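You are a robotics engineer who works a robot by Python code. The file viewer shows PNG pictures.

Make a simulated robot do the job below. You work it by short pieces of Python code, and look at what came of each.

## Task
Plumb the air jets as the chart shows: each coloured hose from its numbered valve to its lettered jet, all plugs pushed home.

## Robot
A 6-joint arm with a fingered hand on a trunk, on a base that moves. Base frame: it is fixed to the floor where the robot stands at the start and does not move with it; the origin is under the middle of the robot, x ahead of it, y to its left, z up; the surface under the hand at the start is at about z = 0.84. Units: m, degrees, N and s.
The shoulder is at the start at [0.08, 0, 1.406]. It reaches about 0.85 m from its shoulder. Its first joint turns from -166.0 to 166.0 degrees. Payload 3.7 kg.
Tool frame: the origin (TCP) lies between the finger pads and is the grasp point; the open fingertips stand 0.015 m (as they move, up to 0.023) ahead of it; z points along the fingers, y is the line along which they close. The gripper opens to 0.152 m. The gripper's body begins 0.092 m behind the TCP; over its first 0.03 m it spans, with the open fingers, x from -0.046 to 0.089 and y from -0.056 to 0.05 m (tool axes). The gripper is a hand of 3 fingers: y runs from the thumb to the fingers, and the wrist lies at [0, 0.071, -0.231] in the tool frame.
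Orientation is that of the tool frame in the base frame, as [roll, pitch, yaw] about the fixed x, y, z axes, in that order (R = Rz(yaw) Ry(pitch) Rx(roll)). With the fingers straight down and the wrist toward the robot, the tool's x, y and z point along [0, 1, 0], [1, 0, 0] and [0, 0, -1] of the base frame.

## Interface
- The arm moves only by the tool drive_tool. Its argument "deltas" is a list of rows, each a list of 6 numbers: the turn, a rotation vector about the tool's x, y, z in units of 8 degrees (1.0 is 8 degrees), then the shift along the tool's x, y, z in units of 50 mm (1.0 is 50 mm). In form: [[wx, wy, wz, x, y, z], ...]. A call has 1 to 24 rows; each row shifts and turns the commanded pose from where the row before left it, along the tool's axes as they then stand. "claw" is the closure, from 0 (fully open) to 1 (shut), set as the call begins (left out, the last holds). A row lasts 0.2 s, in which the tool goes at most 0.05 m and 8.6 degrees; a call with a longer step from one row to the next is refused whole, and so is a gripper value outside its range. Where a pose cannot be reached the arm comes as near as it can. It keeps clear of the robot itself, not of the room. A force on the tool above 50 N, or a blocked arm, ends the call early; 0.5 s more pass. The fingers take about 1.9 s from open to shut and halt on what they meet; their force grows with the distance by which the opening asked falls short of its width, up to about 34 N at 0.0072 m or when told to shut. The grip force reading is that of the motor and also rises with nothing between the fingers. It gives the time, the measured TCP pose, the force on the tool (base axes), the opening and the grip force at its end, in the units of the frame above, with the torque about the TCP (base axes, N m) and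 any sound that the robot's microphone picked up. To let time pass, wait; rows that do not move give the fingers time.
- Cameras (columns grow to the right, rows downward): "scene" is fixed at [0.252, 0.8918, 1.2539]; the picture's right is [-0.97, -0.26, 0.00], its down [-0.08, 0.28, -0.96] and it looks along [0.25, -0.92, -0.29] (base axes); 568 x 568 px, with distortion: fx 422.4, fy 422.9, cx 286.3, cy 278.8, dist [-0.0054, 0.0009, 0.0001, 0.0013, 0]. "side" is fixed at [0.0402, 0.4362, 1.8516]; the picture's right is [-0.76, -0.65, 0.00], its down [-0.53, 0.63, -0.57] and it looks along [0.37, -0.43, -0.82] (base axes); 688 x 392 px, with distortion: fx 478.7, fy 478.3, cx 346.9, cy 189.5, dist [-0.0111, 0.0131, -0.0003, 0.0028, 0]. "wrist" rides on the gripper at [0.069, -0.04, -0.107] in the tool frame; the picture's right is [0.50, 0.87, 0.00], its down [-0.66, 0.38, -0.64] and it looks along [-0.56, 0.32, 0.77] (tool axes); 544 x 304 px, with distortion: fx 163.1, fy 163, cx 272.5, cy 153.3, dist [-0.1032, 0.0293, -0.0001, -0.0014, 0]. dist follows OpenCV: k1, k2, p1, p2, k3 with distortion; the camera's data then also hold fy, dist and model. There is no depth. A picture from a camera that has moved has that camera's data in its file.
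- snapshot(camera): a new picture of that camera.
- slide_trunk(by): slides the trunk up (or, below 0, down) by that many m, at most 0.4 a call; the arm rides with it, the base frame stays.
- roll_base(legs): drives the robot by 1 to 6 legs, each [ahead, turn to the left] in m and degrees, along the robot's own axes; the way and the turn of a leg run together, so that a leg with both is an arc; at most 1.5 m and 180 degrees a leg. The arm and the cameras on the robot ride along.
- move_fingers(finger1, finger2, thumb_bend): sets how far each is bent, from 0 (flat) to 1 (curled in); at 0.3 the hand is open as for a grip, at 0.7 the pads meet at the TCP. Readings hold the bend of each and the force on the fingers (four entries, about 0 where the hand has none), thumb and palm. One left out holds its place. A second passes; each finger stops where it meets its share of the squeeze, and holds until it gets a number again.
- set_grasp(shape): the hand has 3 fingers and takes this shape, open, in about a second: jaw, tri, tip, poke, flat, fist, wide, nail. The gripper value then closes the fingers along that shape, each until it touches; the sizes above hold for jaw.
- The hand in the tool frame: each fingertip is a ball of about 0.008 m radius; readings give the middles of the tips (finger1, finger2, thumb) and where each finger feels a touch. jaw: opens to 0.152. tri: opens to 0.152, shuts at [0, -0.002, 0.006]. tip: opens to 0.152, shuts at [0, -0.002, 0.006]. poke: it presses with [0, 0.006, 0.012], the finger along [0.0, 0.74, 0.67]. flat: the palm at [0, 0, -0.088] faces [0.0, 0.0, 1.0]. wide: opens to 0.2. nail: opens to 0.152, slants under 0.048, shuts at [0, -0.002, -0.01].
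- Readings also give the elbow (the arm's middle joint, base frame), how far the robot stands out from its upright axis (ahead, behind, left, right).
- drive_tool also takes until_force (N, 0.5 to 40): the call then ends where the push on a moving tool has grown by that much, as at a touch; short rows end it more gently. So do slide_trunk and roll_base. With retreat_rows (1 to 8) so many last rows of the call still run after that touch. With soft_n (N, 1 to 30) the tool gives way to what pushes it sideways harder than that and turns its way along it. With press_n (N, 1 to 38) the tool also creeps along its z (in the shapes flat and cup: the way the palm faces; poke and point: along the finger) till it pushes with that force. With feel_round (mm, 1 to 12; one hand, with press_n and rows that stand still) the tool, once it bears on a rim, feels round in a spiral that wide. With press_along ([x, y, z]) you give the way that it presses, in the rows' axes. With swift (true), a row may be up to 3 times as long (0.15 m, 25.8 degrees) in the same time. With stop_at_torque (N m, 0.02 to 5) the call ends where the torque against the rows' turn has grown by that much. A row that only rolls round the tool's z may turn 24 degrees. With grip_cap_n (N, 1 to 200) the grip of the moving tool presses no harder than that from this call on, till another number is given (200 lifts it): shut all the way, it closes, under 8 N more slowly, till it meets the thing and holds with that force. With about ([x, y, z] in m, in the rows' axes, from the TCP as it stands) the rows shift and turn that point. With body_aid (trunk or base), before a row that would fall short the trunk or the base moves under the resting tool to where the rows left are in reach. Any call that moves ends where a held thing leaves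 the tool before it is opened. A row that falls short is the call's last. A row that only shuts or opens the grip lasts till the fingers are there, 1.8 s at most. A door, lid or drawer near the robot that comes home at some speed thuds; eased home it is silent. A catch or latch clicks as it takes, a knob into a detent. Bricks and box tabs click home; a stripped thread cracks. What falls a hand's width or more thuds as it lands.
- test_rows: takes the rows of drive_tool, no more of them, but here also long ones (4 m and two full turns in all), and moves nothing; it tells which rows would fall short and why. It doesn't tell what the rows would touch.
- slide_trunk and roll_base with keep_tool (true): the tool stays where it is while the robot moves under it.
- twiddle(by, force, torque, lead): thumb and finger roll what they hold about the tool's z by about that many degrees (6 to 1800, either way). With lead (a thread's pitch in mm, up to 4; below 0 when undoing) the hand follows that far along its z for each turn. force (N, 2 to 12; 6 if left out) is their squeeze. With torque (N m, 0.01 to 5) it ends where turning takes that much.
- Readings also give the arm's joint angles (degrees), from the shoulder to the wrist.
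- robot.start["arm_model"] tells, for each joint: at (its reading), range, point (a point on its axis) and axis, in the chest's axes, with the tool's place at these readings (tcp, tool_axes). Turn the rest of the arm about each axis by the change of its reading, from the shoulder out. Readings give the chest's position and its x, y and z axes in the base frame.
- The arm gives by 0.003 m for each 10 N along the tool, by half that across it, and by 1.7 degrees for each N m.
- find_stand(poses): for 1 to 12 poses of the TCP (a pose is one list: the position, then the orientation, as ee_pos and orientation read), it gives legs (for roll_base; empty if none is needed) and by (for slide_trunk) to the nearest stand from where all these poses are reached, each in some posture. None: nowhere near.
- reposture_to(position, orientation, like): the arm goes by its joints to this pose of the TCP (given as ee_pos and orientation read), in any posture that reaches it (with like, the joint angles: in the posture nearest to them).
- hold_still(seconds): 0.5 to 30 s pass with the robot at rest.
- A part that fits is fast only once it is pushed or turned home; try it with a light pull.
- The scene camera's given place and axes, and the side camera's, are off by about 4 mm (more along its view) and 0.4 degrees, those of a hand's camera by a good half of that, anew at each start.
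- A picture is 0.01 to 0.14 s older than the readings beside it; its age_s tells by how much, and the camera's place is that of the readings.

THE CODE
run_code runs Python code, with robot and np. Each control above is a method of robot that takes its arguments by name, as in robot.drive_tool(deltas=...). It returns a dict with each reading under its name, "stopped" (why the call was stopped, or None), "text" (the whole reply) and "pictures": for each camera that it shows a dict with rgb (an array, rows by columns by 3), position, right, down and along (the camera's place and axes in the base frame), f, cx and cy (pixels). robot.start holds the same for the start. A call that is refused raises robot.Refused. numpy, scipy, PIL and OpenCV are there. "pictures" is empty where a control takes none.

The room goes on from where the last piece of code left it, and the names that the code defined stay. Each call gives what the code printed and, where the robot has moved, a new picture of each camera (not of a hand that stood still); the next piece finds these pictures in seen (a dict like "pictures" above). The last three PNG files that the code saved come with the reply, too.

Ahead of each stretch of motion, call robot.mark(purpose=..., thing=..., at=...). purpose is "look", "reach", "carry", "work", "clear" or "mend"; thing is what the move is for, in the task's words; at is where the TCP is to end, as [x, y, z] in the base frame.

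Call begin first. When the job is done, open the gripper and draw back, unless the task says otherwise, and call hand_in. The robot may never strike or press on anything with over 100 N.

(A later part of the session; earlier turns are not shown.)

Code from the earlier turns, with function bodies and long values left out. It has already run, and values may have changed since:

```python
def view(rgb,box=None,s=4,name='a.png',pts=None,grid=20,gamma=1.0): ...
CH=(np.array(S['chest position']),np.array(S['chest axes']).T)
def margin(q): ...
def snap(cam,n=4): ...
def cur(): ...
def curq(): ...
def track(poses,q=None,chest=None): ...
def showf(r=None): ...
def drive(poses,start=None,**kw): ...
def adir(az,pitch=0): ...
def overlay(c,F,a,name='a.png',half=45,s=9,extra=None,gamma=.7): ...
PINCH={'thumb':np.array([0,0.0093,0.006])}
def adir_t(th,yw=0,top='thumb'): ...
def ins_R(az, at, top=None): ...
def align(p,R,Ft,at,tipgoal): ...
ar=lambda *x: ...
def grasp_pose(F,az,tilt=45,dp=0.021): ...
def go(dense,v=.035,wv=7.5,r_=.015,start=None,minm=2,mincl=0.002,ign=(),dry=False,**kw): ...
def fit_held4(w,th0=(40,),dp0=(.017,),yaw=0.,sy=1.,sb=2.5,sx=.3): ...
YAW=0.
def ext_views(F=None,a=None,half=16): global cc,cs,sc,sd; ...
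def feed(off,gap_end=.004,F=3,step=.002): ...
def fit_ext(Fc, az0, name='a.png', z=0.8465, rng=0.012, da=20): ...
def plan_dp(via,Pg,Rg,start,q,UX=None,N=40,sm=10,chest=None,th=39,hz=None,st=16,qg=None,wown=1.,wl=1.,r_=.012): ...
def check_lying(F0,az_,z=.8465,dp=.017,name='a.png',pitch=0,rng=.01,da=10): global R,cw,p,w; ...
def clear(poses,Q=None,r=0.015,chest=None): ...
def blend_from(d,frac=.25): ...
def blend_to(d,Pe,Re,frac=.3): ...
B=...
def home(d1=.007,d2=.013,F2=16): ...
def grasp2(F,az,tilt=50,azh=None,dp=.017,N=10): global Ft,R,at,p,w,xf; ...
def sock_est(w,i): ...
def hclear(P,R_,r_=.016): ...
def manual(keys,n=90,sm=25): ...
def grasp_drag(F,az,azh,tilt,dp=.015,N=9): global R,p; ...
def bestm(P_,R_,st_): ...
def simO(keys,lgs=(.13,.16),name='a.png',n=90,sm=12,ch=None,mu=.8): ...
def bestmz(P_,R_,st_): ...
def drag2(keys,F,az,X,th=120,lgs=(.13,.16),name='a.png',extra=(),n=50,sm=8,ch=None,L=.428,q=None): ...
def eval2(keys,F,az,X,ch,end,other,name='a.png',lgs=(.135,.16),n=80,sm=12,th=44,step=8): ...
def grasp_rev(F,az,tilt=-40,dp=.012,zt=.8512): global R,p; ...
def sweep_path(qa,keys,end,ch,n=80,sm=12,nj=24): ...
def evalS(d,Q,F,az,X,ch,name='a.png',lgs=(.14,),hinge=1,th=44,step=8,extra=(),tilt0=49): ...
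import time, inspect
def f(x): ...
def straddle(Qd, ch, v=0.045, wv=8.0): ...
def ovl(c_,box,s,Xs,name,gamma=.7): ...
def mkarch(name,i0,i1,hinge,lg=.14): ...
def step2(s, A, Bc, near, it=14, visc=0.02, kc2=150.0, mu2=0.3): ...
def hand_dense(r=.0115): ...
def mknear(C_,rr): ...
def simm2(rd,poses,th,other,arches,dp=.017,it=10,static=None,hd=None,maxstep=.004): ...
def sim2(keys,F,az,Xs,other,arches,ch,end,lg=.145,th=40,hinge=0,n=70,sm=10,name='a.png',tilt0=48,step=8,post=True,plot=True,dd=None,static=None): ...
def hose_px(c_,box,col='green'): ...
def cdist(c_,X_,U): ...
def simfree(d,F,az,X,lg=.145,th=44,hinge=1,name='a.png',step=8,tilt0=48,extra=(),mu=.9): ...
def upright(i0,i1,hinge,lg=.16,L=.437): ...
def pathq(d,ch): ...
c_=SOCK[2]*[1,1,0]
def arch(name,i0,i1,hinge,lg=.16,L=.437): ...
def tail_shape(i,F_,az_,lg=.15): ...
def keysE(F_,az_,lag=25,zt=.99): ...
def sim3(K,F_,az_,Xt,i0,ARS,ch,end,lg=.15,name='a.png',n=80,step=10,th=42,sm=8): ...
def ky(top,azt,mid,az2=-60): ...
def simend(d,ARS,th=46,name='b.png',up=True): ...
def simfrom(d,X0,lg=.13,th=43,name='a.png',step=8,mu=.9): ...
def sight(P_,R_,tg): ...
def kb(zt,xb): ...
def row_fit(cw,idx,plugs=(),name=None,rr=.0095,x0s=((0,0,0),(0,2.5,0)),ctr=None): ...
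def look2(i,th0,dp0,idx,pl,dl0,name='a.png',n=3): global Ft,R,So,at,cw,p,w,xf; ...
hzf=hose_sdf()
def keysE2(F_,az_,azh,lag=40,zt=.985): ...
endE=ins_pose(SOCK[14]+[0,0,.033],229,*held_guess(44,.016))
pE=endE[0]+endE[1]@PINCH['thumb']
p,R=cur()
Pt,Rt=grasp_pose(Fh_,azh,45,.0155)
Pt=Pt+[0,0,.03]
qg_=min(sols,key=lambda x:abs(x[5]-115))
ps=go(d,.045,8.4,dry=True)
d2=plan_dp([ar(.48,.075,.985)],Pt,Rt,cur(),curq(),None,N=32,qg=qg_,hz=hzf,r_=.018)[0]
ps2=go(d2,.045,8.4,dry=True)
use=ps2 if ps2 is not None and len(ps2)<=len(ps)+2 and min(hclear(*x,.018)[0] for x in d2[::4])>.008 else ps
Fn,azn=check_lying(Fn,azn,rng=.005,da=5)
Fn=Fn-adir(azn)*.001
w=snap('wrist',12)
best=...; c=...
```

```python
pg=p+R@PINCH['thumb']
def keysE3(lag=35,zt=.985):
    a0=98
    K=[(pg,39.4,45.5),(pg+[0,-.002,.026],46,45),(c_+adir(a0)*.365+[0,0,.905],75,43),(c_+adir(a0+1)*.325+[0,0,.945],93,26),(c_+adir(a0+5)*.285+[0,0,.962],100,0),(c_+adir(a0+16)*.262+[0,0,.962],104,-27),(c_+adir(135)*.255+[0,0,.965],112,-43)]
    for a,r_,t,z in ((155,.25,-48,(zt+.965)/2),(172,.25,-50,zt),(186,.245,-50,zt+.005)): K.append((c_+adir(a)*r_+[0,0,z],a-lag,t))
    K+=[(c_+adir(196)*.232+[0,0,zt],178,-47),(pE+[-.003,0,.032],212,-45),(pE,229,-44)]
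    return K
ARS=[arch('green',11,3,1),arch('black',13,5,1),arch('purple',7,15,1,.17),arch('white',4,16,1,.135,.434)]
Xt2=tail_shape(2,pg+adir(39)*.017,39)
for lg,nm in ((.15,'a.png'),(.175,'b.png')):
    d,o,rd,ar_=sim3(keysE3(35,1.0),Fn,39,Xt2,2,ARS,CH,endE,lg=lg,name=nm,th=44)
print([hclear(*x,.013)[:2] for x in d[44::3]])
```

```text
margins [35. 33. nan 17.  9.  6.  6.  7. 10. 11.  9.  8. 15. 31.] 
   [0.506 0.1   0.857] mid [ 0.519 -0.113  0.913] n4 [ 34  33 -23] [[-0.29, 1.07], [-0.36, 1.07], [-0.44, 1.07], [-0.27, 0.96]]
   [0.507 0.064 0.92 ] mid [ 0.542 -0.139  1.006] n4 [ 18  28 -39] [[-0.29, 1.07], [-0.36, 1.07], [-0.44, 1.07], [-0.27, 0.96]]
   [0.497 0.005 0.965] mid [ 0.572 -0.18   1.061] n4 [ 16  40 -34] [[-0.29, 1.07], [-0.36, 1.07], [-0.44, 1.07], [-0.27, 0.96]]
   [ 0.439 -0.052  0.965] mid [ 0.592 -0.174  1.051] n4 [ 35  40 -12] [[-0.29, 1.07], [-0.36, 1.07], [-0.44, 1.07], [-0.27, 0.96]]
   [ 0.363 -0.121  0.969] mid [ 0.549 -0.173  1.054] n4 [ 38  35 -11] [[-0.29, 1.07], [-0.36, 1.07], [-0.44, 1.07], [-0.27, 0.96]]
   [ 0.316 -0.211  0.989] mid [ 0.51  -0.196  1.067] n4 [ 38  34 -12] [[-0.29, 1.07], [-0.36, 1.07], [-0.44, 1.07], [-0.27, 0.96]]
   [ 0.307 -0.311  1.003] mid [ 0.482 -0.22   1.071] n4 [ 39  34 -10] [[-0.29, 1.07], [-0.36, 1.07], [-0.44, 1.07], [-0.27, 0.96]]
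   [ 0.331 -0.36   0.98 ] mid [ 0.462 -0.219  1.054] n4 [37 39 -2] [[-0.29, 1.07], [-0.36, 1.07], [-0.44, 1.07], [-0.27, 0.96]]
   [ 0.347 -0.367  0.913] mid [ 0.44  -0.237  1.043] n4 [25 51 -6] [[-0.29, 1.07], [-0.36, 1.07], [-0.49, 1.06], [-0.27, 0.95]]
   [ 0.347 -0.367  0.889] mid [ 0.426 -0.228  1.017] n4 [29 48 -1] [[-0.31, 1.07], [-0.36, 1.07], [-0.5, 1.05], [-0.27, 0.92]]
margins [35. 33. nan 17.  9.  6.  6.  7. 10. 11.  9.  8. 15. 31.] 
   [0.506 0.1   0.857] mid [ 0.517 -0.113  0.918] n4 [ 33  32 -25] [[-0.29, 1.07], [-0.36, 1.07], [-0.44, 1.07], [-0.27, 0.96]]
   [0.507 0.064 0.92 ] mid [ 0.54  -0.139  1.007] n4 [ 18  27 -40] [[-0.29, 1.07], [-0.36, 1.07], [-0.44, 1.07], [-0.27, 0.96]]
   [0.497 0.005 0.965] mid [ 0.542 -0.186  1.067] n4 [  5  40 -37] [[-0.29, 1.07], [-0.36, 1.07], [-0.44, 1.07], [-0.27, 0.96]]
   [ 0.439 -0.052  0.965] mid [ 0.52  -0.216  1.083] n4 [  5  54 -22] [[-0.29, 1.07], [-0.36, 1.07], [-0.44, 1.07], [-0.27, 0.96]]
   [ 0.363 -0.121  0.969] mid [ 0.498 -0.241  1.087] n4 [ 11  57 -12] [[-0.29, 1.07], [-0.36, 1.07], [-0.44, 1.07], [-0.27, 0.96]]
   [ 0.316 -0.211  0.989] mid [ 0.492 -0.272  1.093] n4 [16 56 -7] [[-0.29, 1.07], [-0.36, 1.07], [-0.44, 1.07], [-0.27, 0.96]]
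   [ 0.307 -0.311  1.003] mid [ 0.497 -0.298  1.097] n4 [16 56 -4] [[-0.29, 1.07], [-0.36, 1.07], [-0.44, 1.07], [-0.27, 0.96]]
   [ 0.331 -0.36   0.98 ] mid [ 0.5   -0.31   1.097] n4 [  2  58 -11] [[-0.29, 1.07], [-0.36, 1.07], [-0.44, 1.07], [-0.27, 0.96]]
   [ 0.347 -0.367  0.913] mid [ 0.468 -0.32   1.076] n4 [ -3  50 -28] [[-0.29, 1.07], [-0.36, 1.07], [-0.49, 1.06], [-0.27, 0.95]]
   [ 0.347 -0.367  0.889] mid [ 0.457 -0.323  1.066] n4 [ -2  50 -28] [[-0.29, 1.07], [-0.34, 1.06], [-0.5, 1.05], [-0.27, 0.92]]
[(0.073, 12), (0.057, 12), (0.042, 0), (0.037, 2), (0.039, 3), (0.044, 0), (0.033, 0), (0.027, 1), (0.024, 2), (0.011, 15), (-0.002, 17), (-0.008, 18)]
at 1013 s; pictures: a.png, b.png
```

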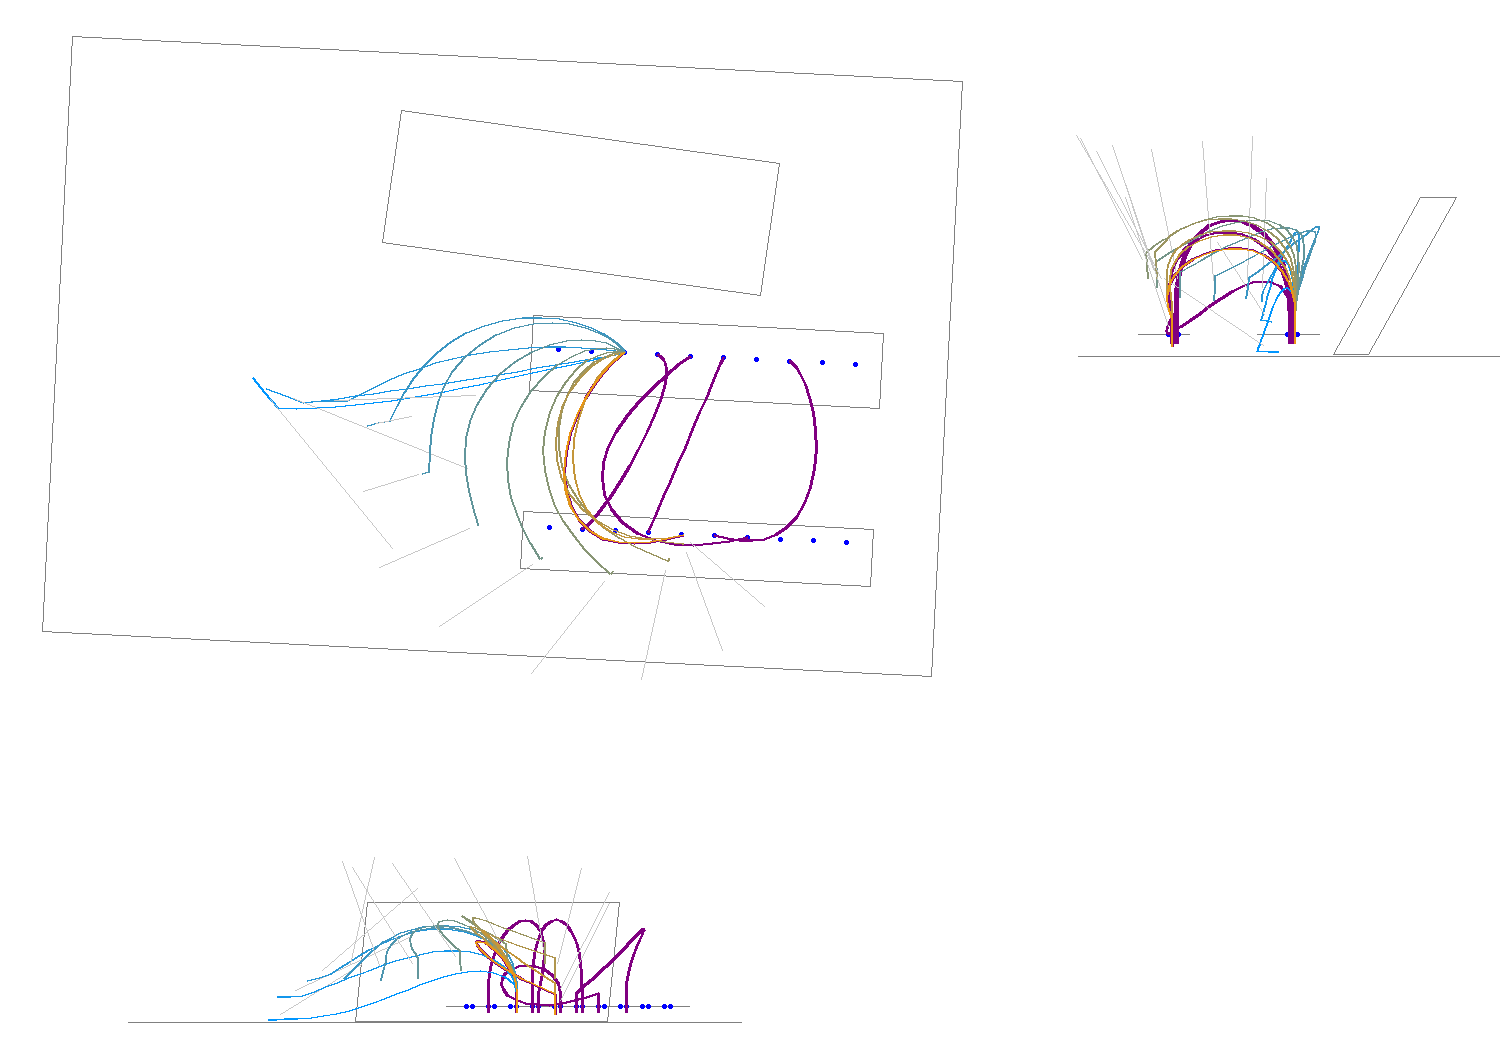

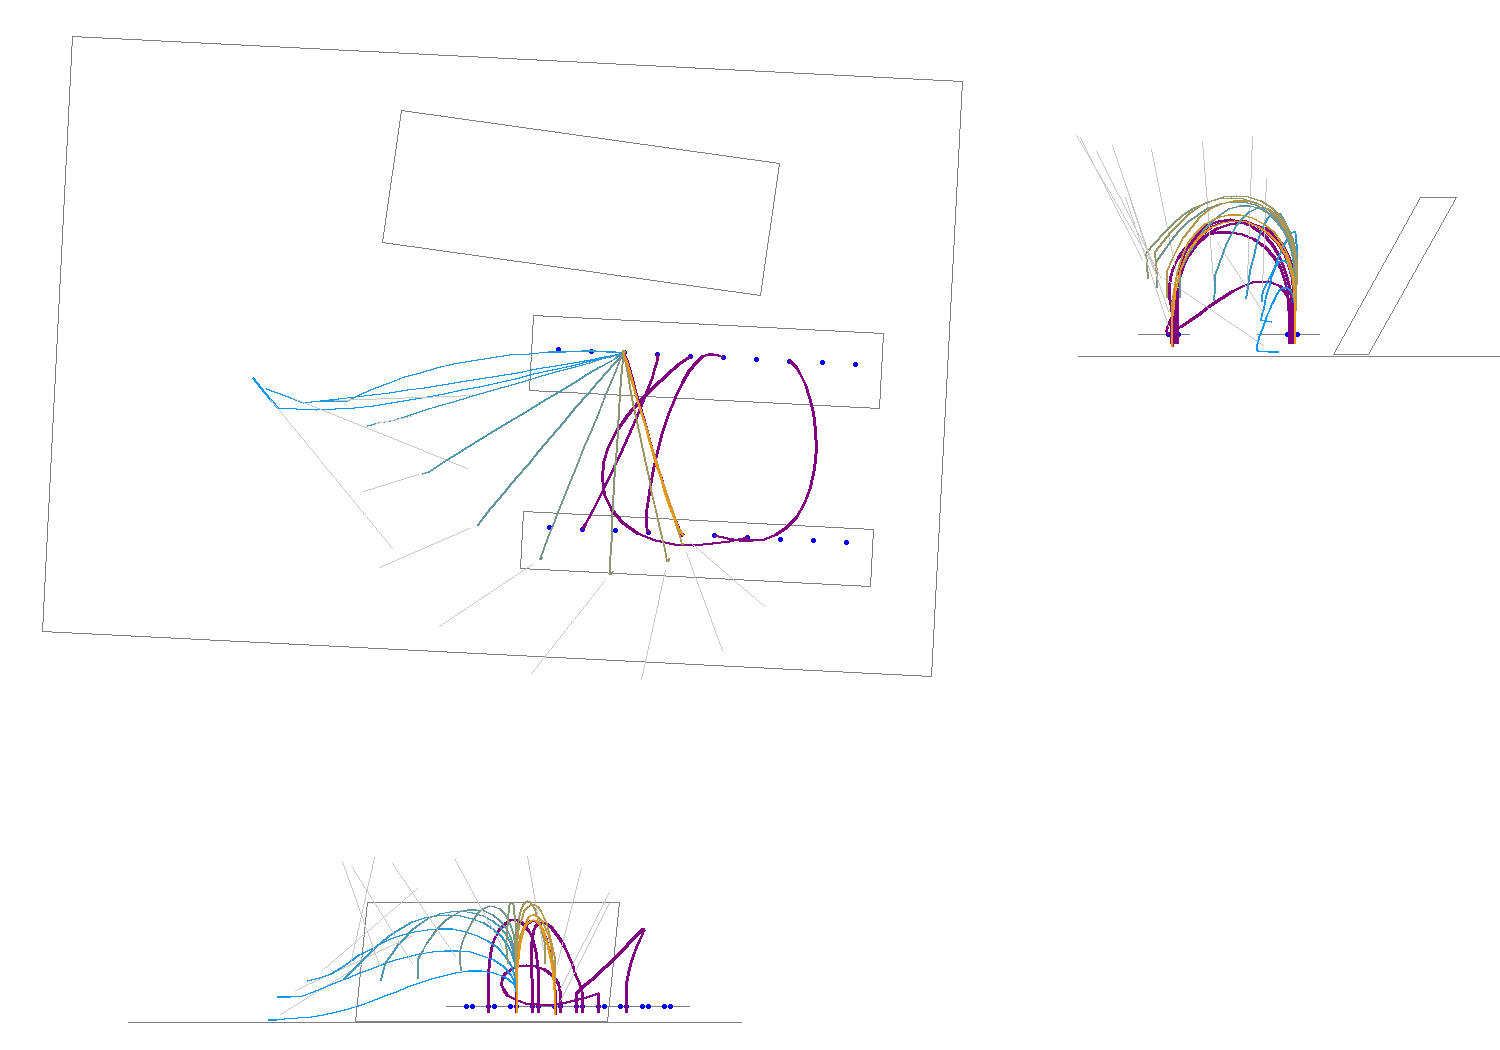

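```python
import time,inspect
print(pg,pE,c_,endE[0],B,np.round(curq()))
K=keysE3(35,1.0)
for k in K: print(np.round(k[0],3),k[1:])
d=blend_to(blend_from(manual(K,n=80,sm=8)),*endE)
Q=track(d)
for i in range(0,80,2): print(i,np.round(d[i][0],3),np.round(Q[i]))
```

```text
[0.506  0.0997 0.8466] [ 0.3545 -0.3593  0.9216] [ 0.558  -0.2938  0.    ] [ 0.3475 -0.3674  0.9216] (-0.0486, -0.0592, 19.444166338084887) [ 20.  16.  37. 122. -49.  42.]
[0.506 0.1   0.847] (39.4, 45.5)
[0.506 0.098 0.873] (46, 45)
[0.507 0.068 0.905] (75, 43)
[0.507 0.027 0.945] (93, 26)
[ 0.494 -0.016  0.962] (100, 0)
[ 0.451 -0.054  0.962] (104, -27)
[ 0.378 -0.114  0.965] (112, -43)
[ 0.331 -0.188  0.982] (120, -48)
[ 0.31  -0.259  1.   ] (137, -50)
[ 0.314 -0.319  1.005] (151, -50)
[ 0.335 -0.358  1.   ] (178, -47)
[ 0.352 -0.359  0.954] (212, -45)
[ 0.355 -0.359  0.922] (229, -44)
0 [0.507 0.1   0.857] [ 20.  16.  36. 122. -49.  42.]
2 [0.507 0.097 0.874] [ 23.  16.  42. 110. -53.  53.]
4 [0.507 0.091 0.888] [ 27.  19.  42. 101. -61.  59.]
6 [0.507 0.083 0.899] [ 30.  25.  35.  95. -70.  60.]
8 [0.508 0.075 0.909] [ 32.  35.  20.  90. -78.  55.]
10 [0.508 0.065 0.919] [nan nan nan nan nan nan]
12 [0.508 0.053 0.932] [nan nan nan nan nan nan]
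14 [0.507 0.041 0.944] [nan nan nan nan nan nan]
16 [0.505 0.029 0.953] [ 31.  42.  31.  61. -94.  69.]
18 [0.502 0.017 0.96 ] [ 29.  39.  44.  54. -98.  75.]
20 [0.497 0.005 0.965] [  27.   36.   54.   47. -101.   80.]
22 [ 0.49  -0.007  0.967] [  25.   33.   62.   40. -104.   82.]
24 [ 0.48  -0.018  0.968] [  23.   30.   70.   33. -106.   84.]
26 [ 0.467 -0.029  0.967] [  20.   26.   77.   25. -108.   84.]
28 [ 0.453 -0.04   0.966] [  18.   23.   83.   18. -108.   83.]
30 [ 0.439 -0.052  0.965] [  16.   19.   88.   12. -109.   82.]
32 [ 0.423 -0.065  0.965] [  15.   15.   93.    8. -109.   80.]
34 [ 0.406 -0.078  0.965] [  15.   11.   97.    4. -109.   77.]
36 [ 0.39  -0.091  0.966] [  15.    7.  102.    1. -109.   74.]
38 [ 0.376 -0.105  0.967] [  16.    4.  105.   -2. -108.   71.]
40 [ 0.363 -0.121  0.969] [  18.    0.  109.   -4. -108.   67.]
42 [ 0.352 -0.138  0.973] [  20.   -2.  112.   -5. -108.   62.]
44 [ 0.341 -0.156  0.977] [  24.   -5.  115.   -6. -107.   56.]
46 [ 0.331 -0.173  0.981] [  28.   -7.  118.   -6. -106.   50.]
48 [ 0.323 -0.192  0.985] [  33.   -9.  120.   -6. -105.   41.]
50 [ 0.316 -0.211  0.989] [  40.  -10.  122.   -5. -104.   31.]
52 [ 0.31  -0.231  0.994] [  47.  -11.  123.   -3. -104.   19.]
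54 [ 0.305 -0.251  0.998] [  54.  -10.  123.   -1. -104.    8.]
56 [ 0.304 -0.272  1.   ] [  61.   -8.  122.    1. -104.   -3.]
58 [ 0.305 -0.293  1.002] [  67.   -5.  120.    2. -105.  -13.]
60 [ 0.307 -0.311  1.003] [  72.   -2.  116.    4. -106.  -23.]
62 [ 0.311 -0.327  1.002] [  76.    2.  112.    5. -107.  -34.]
64 [ 0.316 -0.34   1.001] [  78.    7.  106.    6. -107.  -44.]
66 [ 0.322 -0.35   0.997] [  80.   11.  100.    6. -107.  -54.]
68 [ 0.327 -0.357  0.99 ] [  80.   15.   93.    6. -105.  -63.]
70 [ 0.331 -0.36   0.98 ] [  81.   18.   86.    6. -103.  -72.]
72 [ 0.336 -0.362  0.969] [  81.   22.   79.    6. -100.  -80.]
74 [ 0.34  -0.364  0.957] [ 80.  26.  70.   5. -96. -89.]
76 [ 0.343 -0.366  0.944] [ 80.  30.  60.   5. -90. -97.]
78 [ 0.346 -0.367  0.929] [  79.   35.   47.    4.  -84. -105.]
at 1013 s; pictures: none, as the robot has not moved
```

```python
def keysE4(lag=35,zt=1.0,k1=(50,42),k2=(66,30),k3=(84,14),k4=(97,-6)):
    K=keysE3(lag,zt)
    K[1]=(K[1][0],)+k1; K[2]=(K[2][0],)+k2; K[3]=(K[3][0],)+k3; K[4]=(K[4][0],)+k4
    return K
for kw in [dict(),dict(k1=(44,44),k2=(60,33),k3=(78,18),k4=(94,-3)),dict(k1=(44,44),k2=(60,38),k3=(78,20),k4=(94,-3)),dict(k1=(44,44),k2=(66,36),k3=(84,18),k4=(97,-3))]:
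    d=blend_to(blend_from(manual(keysE4(**kw),n=80,sm=8)),*endE); Q=track(d)
    print(kw,np.nanmin(Q[:,2]),np.isnan(Q).any(),min(margin(x) for x in Q),clear(d,Q,.016))
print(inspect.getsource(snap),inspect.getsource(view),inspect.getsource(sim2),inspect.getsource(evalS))
a=snap('scene',2); b=snap('side',2); w=snap('wrist',2)
view(a['rgb'],(0,0,568,568),s=2,name='a.png'); view(b['rgb'],(0,0,688,392),s=2,name='b.png'); view(w['rgb'],(0,0,544,304),s=2.5,name='c.png',gamma=.7)
```

```text
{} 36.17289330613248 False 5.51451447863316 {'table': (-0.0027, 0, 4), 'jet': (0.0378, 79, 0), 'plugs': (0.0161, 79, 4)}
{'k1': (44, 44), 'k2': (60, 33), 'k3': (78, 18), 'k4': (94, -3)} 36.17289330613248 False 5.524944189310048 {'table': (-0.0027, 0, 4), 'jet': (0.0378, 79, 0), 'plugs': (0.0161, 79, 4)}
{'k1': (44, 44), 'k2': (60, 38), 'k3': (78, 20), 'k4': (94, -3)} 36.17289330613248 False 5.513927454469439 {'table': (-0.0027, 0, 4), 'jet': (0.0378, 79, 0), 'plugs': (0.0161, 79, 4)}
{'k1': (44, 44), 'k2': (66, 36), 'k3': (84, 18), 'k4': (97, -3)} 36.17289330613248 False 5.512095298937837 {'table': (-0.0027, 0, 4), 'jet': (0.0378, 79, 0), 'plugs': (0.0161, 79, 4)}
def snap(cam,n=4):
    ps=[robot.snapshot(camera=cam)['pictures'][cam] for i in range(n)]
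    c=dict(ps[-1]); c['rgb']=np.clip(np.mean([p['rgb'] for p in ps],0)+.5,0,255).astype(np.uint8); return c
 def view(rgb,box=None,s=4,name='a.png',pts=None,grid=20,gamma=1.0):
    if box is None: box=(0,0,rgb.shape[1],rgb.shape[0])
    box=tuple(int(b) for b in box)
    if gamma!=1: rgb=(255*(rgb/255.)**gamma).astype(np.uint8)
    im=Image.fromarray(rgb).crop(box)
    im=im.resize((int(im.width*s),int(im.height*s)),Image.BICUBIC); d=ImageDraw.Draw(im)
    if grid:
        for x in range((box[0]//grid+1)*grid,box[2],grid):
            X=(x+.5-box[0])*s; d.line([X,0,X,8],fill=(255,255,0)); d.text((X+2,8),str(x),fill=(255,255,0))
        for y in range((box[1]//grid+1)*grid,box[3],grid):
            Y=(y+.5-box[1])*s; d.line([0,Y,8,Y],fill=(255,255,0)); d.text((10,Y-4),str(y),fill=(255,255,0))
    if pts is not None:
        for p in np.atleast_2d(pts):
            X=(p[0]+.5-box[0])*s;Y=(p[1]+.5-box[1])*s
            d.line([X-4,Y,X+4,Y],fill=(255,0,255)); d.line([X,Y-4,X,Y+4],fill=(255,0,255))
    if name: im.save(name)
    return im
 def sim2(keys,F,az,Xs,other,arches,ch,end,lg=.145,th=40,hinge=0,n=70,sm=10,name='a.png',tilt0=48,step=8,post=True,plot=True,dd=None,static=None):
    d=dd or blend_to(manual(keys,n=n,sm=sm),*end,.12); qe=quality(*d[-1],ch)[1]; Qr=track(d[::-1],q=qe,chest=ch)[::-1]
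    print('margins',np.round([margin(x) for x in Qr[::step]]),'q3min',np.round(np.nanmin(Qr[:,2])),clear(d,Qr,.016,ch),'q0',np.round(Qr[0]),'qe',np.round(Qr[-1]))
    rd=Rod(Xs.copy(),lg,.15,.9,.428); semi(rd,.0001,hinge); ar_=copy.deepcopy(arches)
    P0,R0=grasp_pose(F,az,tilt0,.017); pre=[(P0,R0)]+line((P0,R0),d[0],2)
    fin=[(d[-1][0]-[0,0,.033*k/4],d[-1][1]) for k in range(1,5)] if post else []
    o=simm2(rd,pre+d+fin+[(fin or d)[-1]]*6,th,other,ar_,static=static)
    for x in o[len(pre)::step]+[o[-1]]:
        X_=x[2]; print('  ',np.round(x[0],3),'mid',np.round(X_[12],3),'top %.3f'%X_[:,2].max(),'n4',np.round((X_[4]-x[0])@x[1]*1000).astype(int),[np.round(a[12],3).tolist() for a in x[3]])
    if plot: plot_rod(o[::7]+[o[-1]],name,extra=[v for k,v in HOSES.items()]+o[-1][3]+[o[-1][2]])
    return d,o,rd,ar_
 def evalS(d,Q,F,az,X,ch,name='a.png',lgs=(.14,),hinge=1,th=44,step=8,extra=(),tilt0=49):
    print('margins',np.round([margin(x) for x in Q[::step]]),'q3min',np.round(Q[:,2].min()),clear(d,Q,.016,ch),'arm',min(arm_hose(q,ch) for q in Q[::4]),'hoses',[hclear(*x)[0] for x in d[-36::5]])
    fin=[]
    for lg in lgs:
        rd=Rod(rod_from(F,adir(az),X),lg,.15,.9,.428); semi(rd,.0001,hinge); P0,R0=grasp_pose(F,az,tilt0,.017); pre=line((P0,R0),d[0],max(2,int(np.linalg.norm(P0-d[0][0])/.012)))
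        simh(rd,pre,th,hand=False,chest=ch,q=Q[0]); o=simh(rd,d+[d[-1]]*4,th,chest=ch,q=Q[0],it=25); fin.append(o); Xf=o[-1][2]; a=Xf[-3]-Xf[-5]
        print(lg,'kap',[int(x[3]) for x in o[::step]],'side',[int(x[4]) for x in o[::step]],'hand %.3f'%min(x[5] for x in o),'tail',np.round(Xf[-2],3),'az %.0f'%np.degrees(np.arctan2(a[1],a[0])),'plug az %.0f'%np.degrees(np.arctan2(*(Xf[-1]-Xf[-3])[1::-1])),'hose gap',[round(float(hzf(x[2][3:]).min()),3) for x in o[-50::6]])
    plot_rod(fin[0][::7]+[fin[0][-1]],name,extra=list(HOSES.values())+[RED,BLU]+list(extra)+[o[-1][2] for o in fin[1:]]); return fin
at 1013 s; pictures: a.png, b.png, c.png
```

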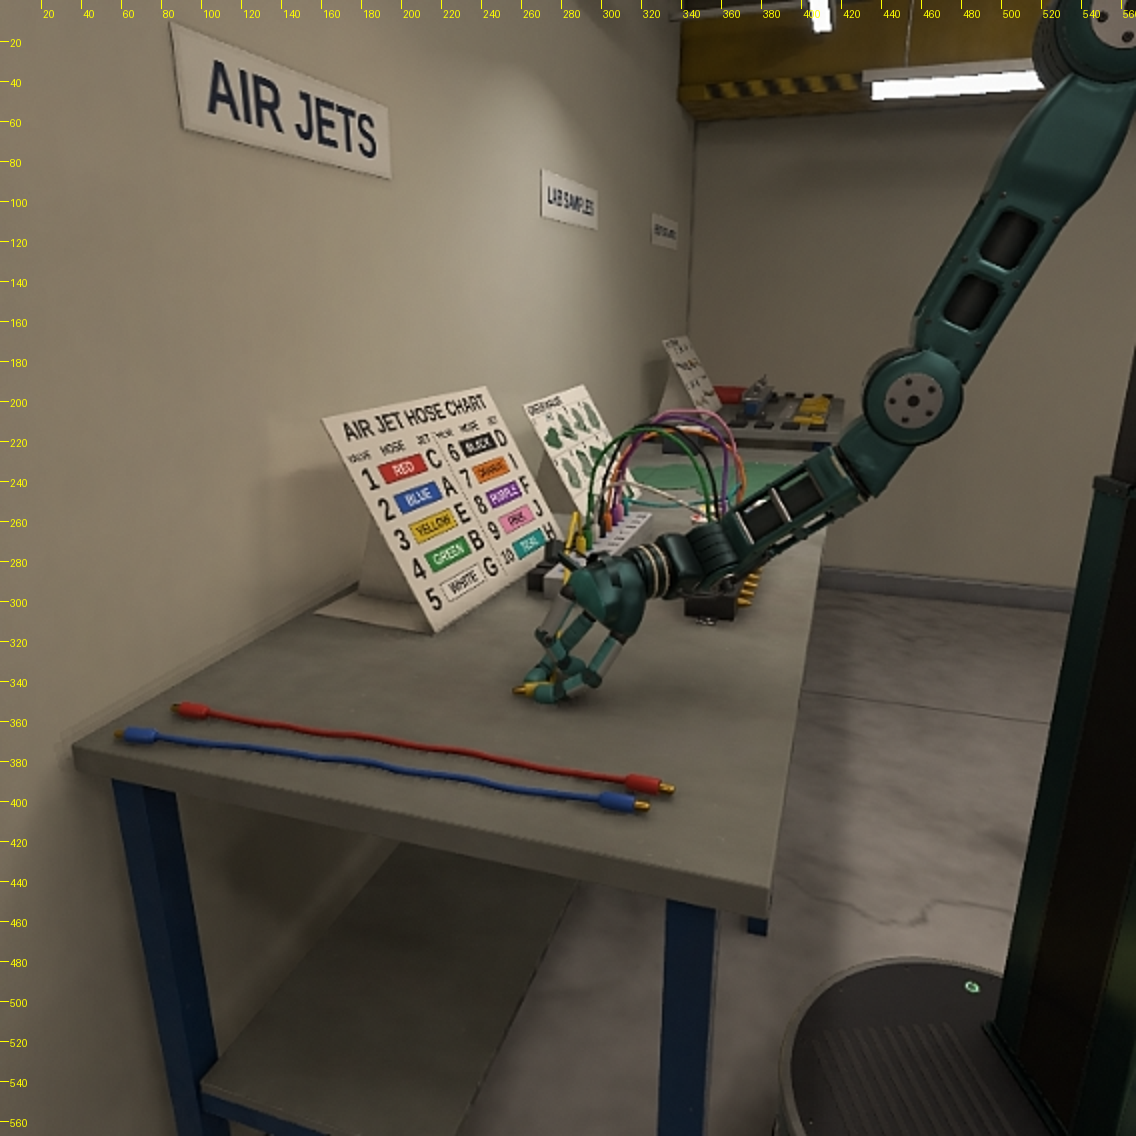

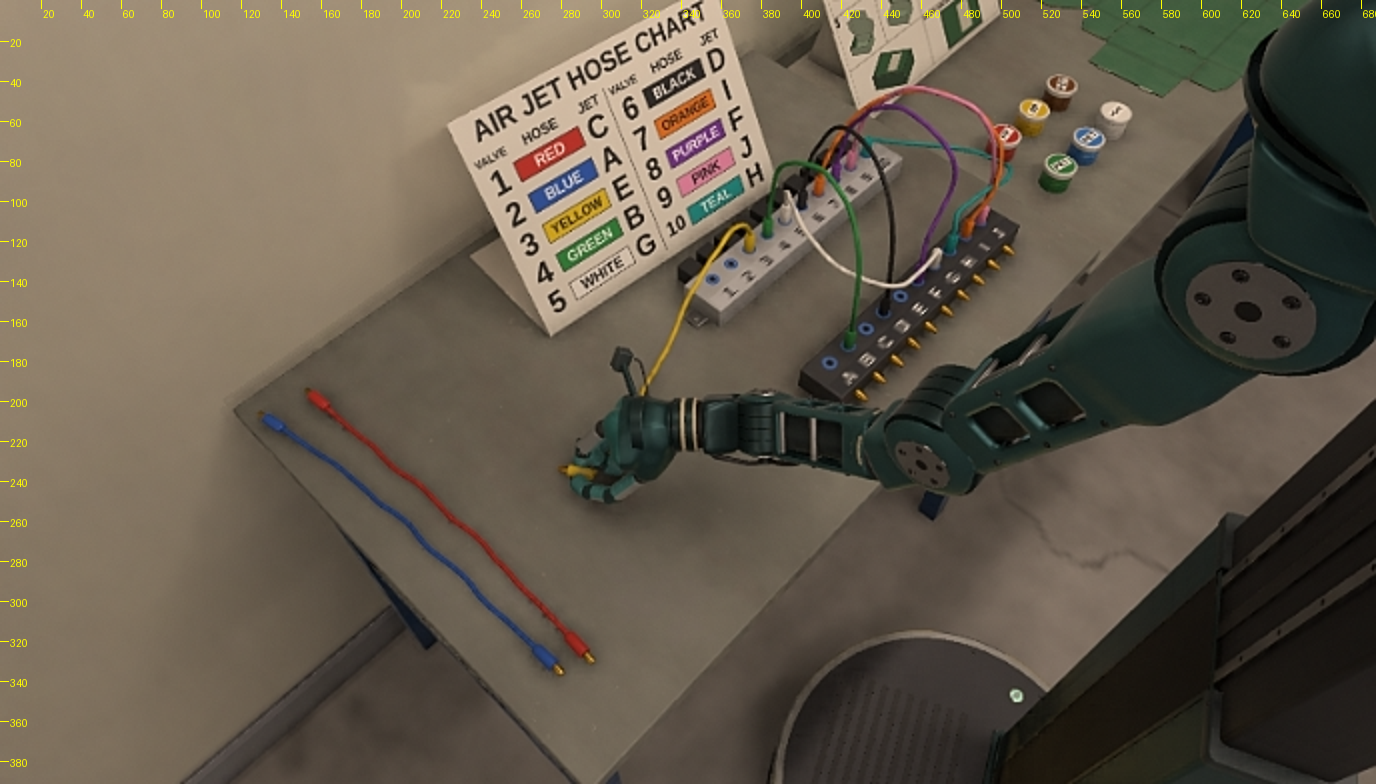

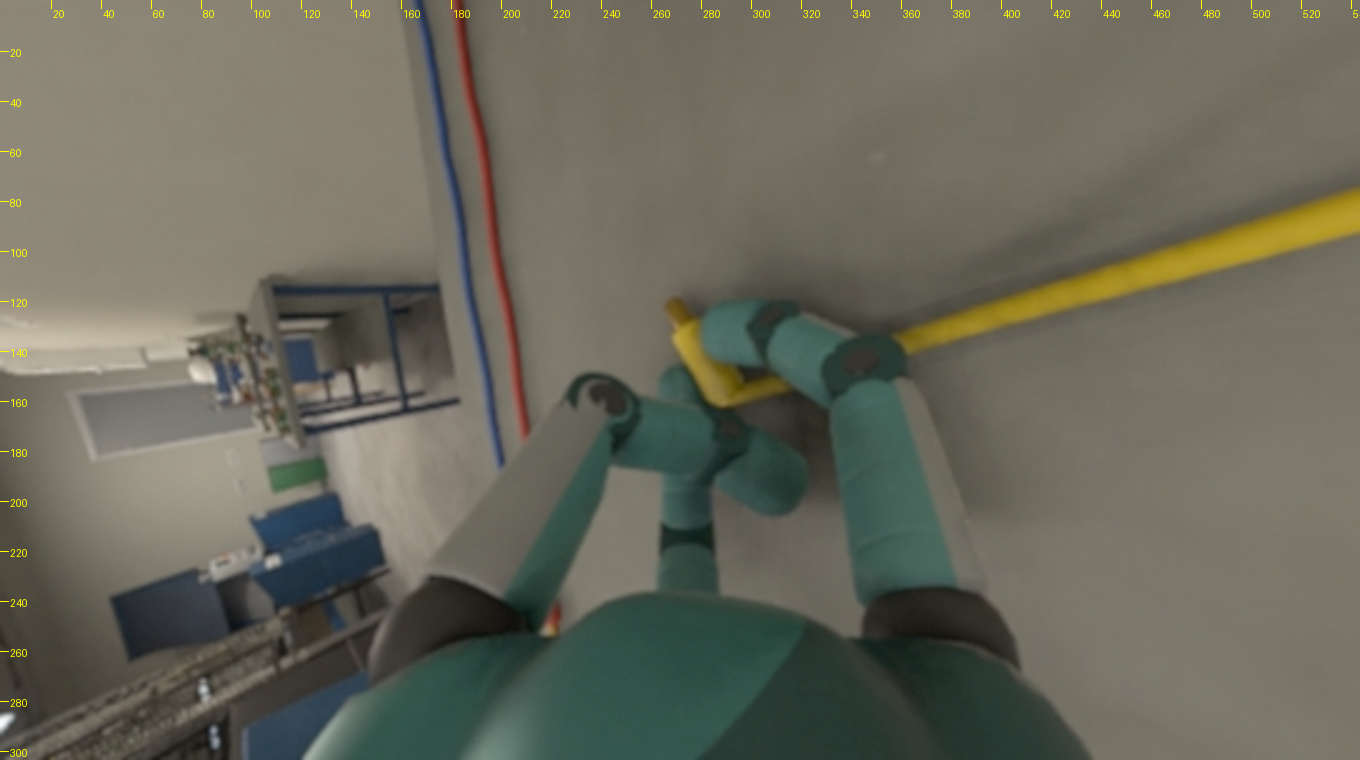

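```python
dE=blend_to(blend_from(manual(keysE4(k1=(44,44),k2=(66,36),k3=(84,18),k4=(97,-3)),n=80,sm=8)),*endE)
robot.mark(purpose='carry',thing='yellow hose plug to jet E',at=[float(v) for v in endE[0]])
r=go(dE[:43],v=.022,wv=6.5,ign=('table',))
showf()
w=snap('wrist',4)
F_,a_,xf,s_,c=fit_held4(w,th0=(36,44),dp0=(.015,),yaw=6,sy=10.)
print(np.round(xf,1),s_)
overlay(c,F_,a_,'a.png',half=36,s=12,gamma=.55)
```

```text
rows 24 margin 5.5 step 13.6 q3min 42 {'table': (0.0082, 0, 4)} qend [  22.   -4.  114.   -5. -107.   59.]
t 1018.5 stop None pos [0.3466, -0.148, 0.9732] rpy [134.1, 0.2, 26.4] F [0.3, 0.4, 0.0] w 0.0374 ff 8.4 q [21.7, -4.0, 0.0, 113.6, -5.5, -106.8, 59.6] chest [-0.0511, -0.0596, 1.4721]
bend [0.67, 0.67, 1.0] forces [8.3, 8.6, 0.0, 0.0, 0.0, 0.1] tips [[0.0131, 0.0063, 0.0062], [-0.0113, 0.0063, 0.006], [0.0001, 0.0292, -0.0404]] {'touch': [[0.0068, 0.0079, 0.007], [-0.0066, 0.009, 0.0062], None]}
[37.9 15.1 -2.2  6.5 -0. ] 0.5451500427761808
at 1019 s; pictures: scene, wrist, side, a.png
```

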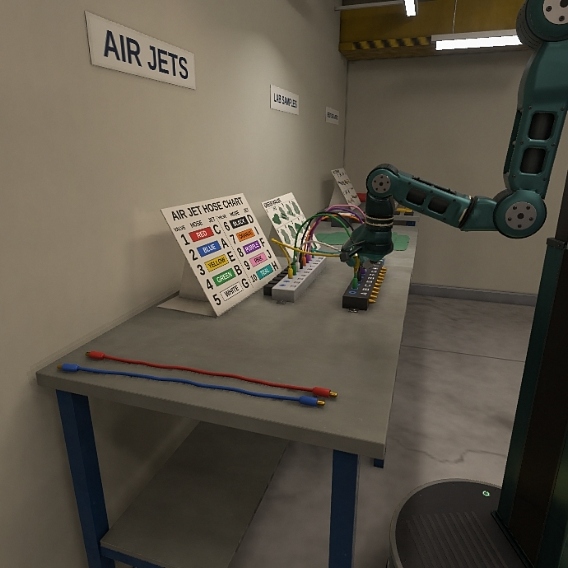

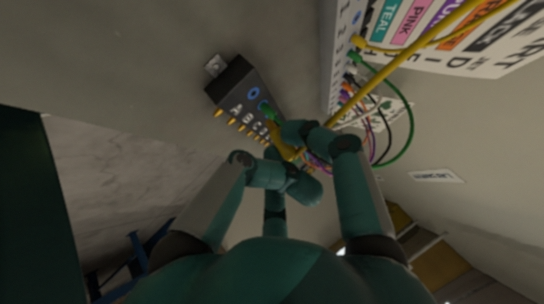

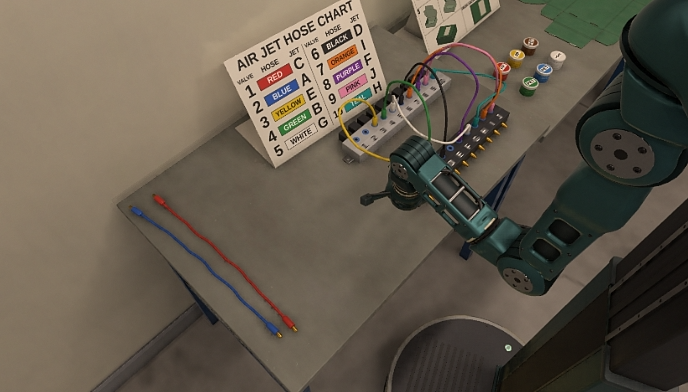

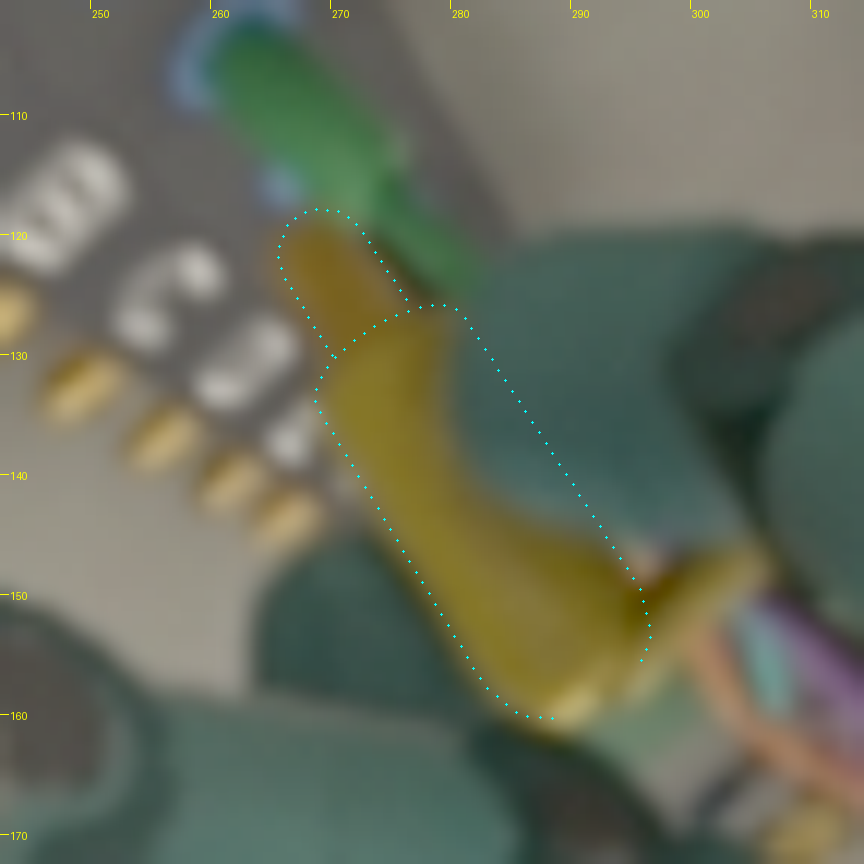

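```python
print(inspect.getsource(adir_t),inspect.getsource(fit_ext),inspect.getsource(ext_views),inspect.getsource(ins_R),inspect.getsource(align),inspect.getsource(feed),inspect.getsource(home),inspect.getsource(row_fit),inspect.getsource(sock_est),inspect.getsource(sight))
print(adir_t(40,6))
a=snap('scene',6); b=snap('side',6)
view(a['rgb'],(250,190,420,320),s=7,name='a.png',gamma=.7); view(b['rgb'],(320,40,520,220),s=6,name='b.png',gamma=.7); view(w['rgb'],(180,0,544,220),s=4,name='c.png',gamma=.6)
```

```text
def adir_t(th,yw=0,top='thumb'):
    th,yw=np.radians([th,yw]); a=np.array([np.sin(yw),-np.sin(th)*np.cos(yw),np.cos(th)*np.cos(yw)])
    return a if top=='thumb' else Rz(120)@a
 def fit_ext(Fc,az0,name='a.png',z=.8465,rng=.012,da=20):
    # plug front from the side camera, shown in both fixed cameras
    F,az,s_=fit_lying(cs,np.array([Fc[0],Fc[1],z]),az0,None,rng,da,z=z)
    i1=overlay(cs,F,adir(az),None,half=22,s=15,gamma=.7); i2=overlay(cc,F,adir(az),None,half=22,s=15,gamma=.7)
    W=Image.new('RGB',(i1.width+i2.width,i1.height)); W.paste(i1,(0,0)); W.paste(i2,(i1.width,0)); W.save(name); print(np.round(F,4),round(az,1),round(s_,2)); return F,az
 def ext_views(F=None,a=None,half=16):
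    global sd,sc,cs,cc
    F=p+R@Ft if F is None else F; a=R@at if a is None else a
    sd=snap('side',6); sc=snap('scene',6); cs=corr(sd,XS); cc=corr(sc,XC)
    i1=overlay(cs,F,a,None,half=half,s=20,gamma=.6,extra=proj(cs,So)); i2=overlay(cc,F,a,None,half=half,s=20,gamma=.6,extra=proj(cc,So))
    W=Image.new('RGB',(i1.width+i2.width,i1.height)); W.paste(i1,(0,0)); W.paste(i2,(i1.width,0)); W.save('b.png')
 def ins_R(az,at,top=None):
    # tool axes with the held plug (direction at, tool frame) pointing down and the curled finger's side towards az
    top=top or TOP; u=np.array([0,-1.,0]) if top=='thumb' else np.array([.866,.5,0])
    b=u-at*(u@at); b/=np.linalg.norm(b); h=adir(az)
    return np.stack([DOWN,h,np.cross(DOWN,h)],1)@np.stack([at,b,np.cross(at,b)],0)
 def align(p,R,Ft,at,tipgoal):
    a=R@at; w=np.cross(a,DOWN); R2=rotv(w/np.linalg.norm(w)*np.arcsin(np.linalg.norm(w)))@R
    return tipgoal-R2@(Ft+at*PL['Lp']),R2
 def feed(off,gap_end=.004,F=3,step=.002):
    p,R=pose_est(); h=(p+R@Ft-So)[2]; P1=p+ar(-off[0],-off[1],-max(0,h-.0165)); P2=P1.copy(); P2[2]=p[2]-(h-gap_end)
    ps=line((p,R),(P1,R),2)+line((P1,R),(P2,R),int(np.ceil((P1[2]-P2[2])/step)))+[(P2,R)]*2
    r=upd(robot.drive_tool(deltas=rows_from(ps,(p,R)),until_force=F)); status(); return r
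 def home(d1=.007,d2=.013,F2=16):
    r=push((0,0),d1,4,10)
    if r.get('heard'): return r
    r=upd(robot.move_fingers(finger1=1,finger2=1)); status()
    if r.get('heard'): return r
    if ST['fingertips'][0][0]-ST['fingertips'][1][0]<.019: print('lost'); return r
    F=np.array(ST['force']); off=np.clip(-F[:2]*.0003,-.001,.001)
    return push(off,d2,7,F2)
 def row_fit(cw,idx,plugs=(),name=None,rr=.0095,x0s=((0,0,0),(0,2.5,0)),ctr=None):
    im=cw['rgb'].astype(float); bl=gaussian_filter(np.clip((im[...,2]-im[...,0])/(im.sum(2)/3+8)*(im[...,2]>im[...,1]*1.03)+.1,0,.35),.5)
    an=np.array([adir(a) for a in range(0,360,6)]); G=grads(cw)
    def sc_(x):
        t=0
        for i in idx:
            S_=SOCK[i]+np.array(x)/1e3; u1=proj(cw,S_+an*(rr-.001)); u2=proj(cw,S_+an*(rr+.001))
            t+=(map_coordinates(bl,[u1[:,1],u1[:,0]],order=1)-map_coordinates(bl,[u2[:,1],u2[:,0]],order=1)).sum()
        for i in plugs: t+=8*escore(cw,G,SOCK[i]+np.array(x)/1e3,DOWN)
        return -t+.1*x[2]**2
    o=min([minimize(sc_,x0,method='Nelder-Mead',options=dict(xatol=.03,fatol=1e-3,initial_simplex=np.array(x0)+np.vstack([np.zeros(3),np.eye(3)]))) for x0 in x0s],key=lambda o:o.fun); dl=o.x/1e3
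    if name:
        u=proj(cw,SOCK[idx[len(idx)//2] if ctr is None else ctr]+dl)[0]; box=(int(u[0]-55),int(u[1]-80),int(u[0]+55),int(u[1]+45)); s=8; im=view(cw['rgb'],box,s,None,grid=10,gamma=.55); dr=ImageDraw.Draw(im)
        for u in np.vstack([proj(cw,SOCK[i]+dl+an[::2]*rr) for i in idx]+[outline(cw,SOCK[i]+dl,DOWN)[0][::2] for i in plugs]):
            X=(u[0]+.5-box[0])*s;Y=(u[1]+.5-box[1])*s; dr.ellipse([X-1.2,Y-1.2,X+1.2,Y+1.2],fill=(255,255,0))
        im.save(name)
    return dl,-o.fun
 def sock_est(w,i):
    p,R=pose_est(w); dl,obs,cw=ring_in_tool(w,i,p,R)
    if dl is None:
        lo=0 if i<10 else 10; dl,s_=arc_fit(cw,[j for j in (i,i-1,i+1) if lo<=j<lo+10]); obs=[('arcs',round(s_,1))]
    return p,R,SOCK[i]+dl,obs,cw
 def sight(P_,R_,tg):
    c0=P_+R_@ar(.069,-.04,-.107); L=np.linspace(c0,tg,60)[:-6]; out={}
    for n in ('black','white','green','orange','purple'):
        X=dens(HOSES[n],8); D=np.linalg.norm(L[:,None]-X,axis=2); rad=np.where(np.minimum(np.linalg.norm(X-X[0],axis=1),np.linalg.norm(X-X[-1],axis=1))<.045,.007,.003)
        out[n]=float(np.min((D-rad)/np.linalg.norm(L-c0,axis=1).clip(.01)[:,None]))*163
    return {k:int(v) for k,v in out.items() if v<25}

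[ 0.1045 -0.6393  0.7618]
at 1019 s; pictures: a.png, b.png, c.png
```

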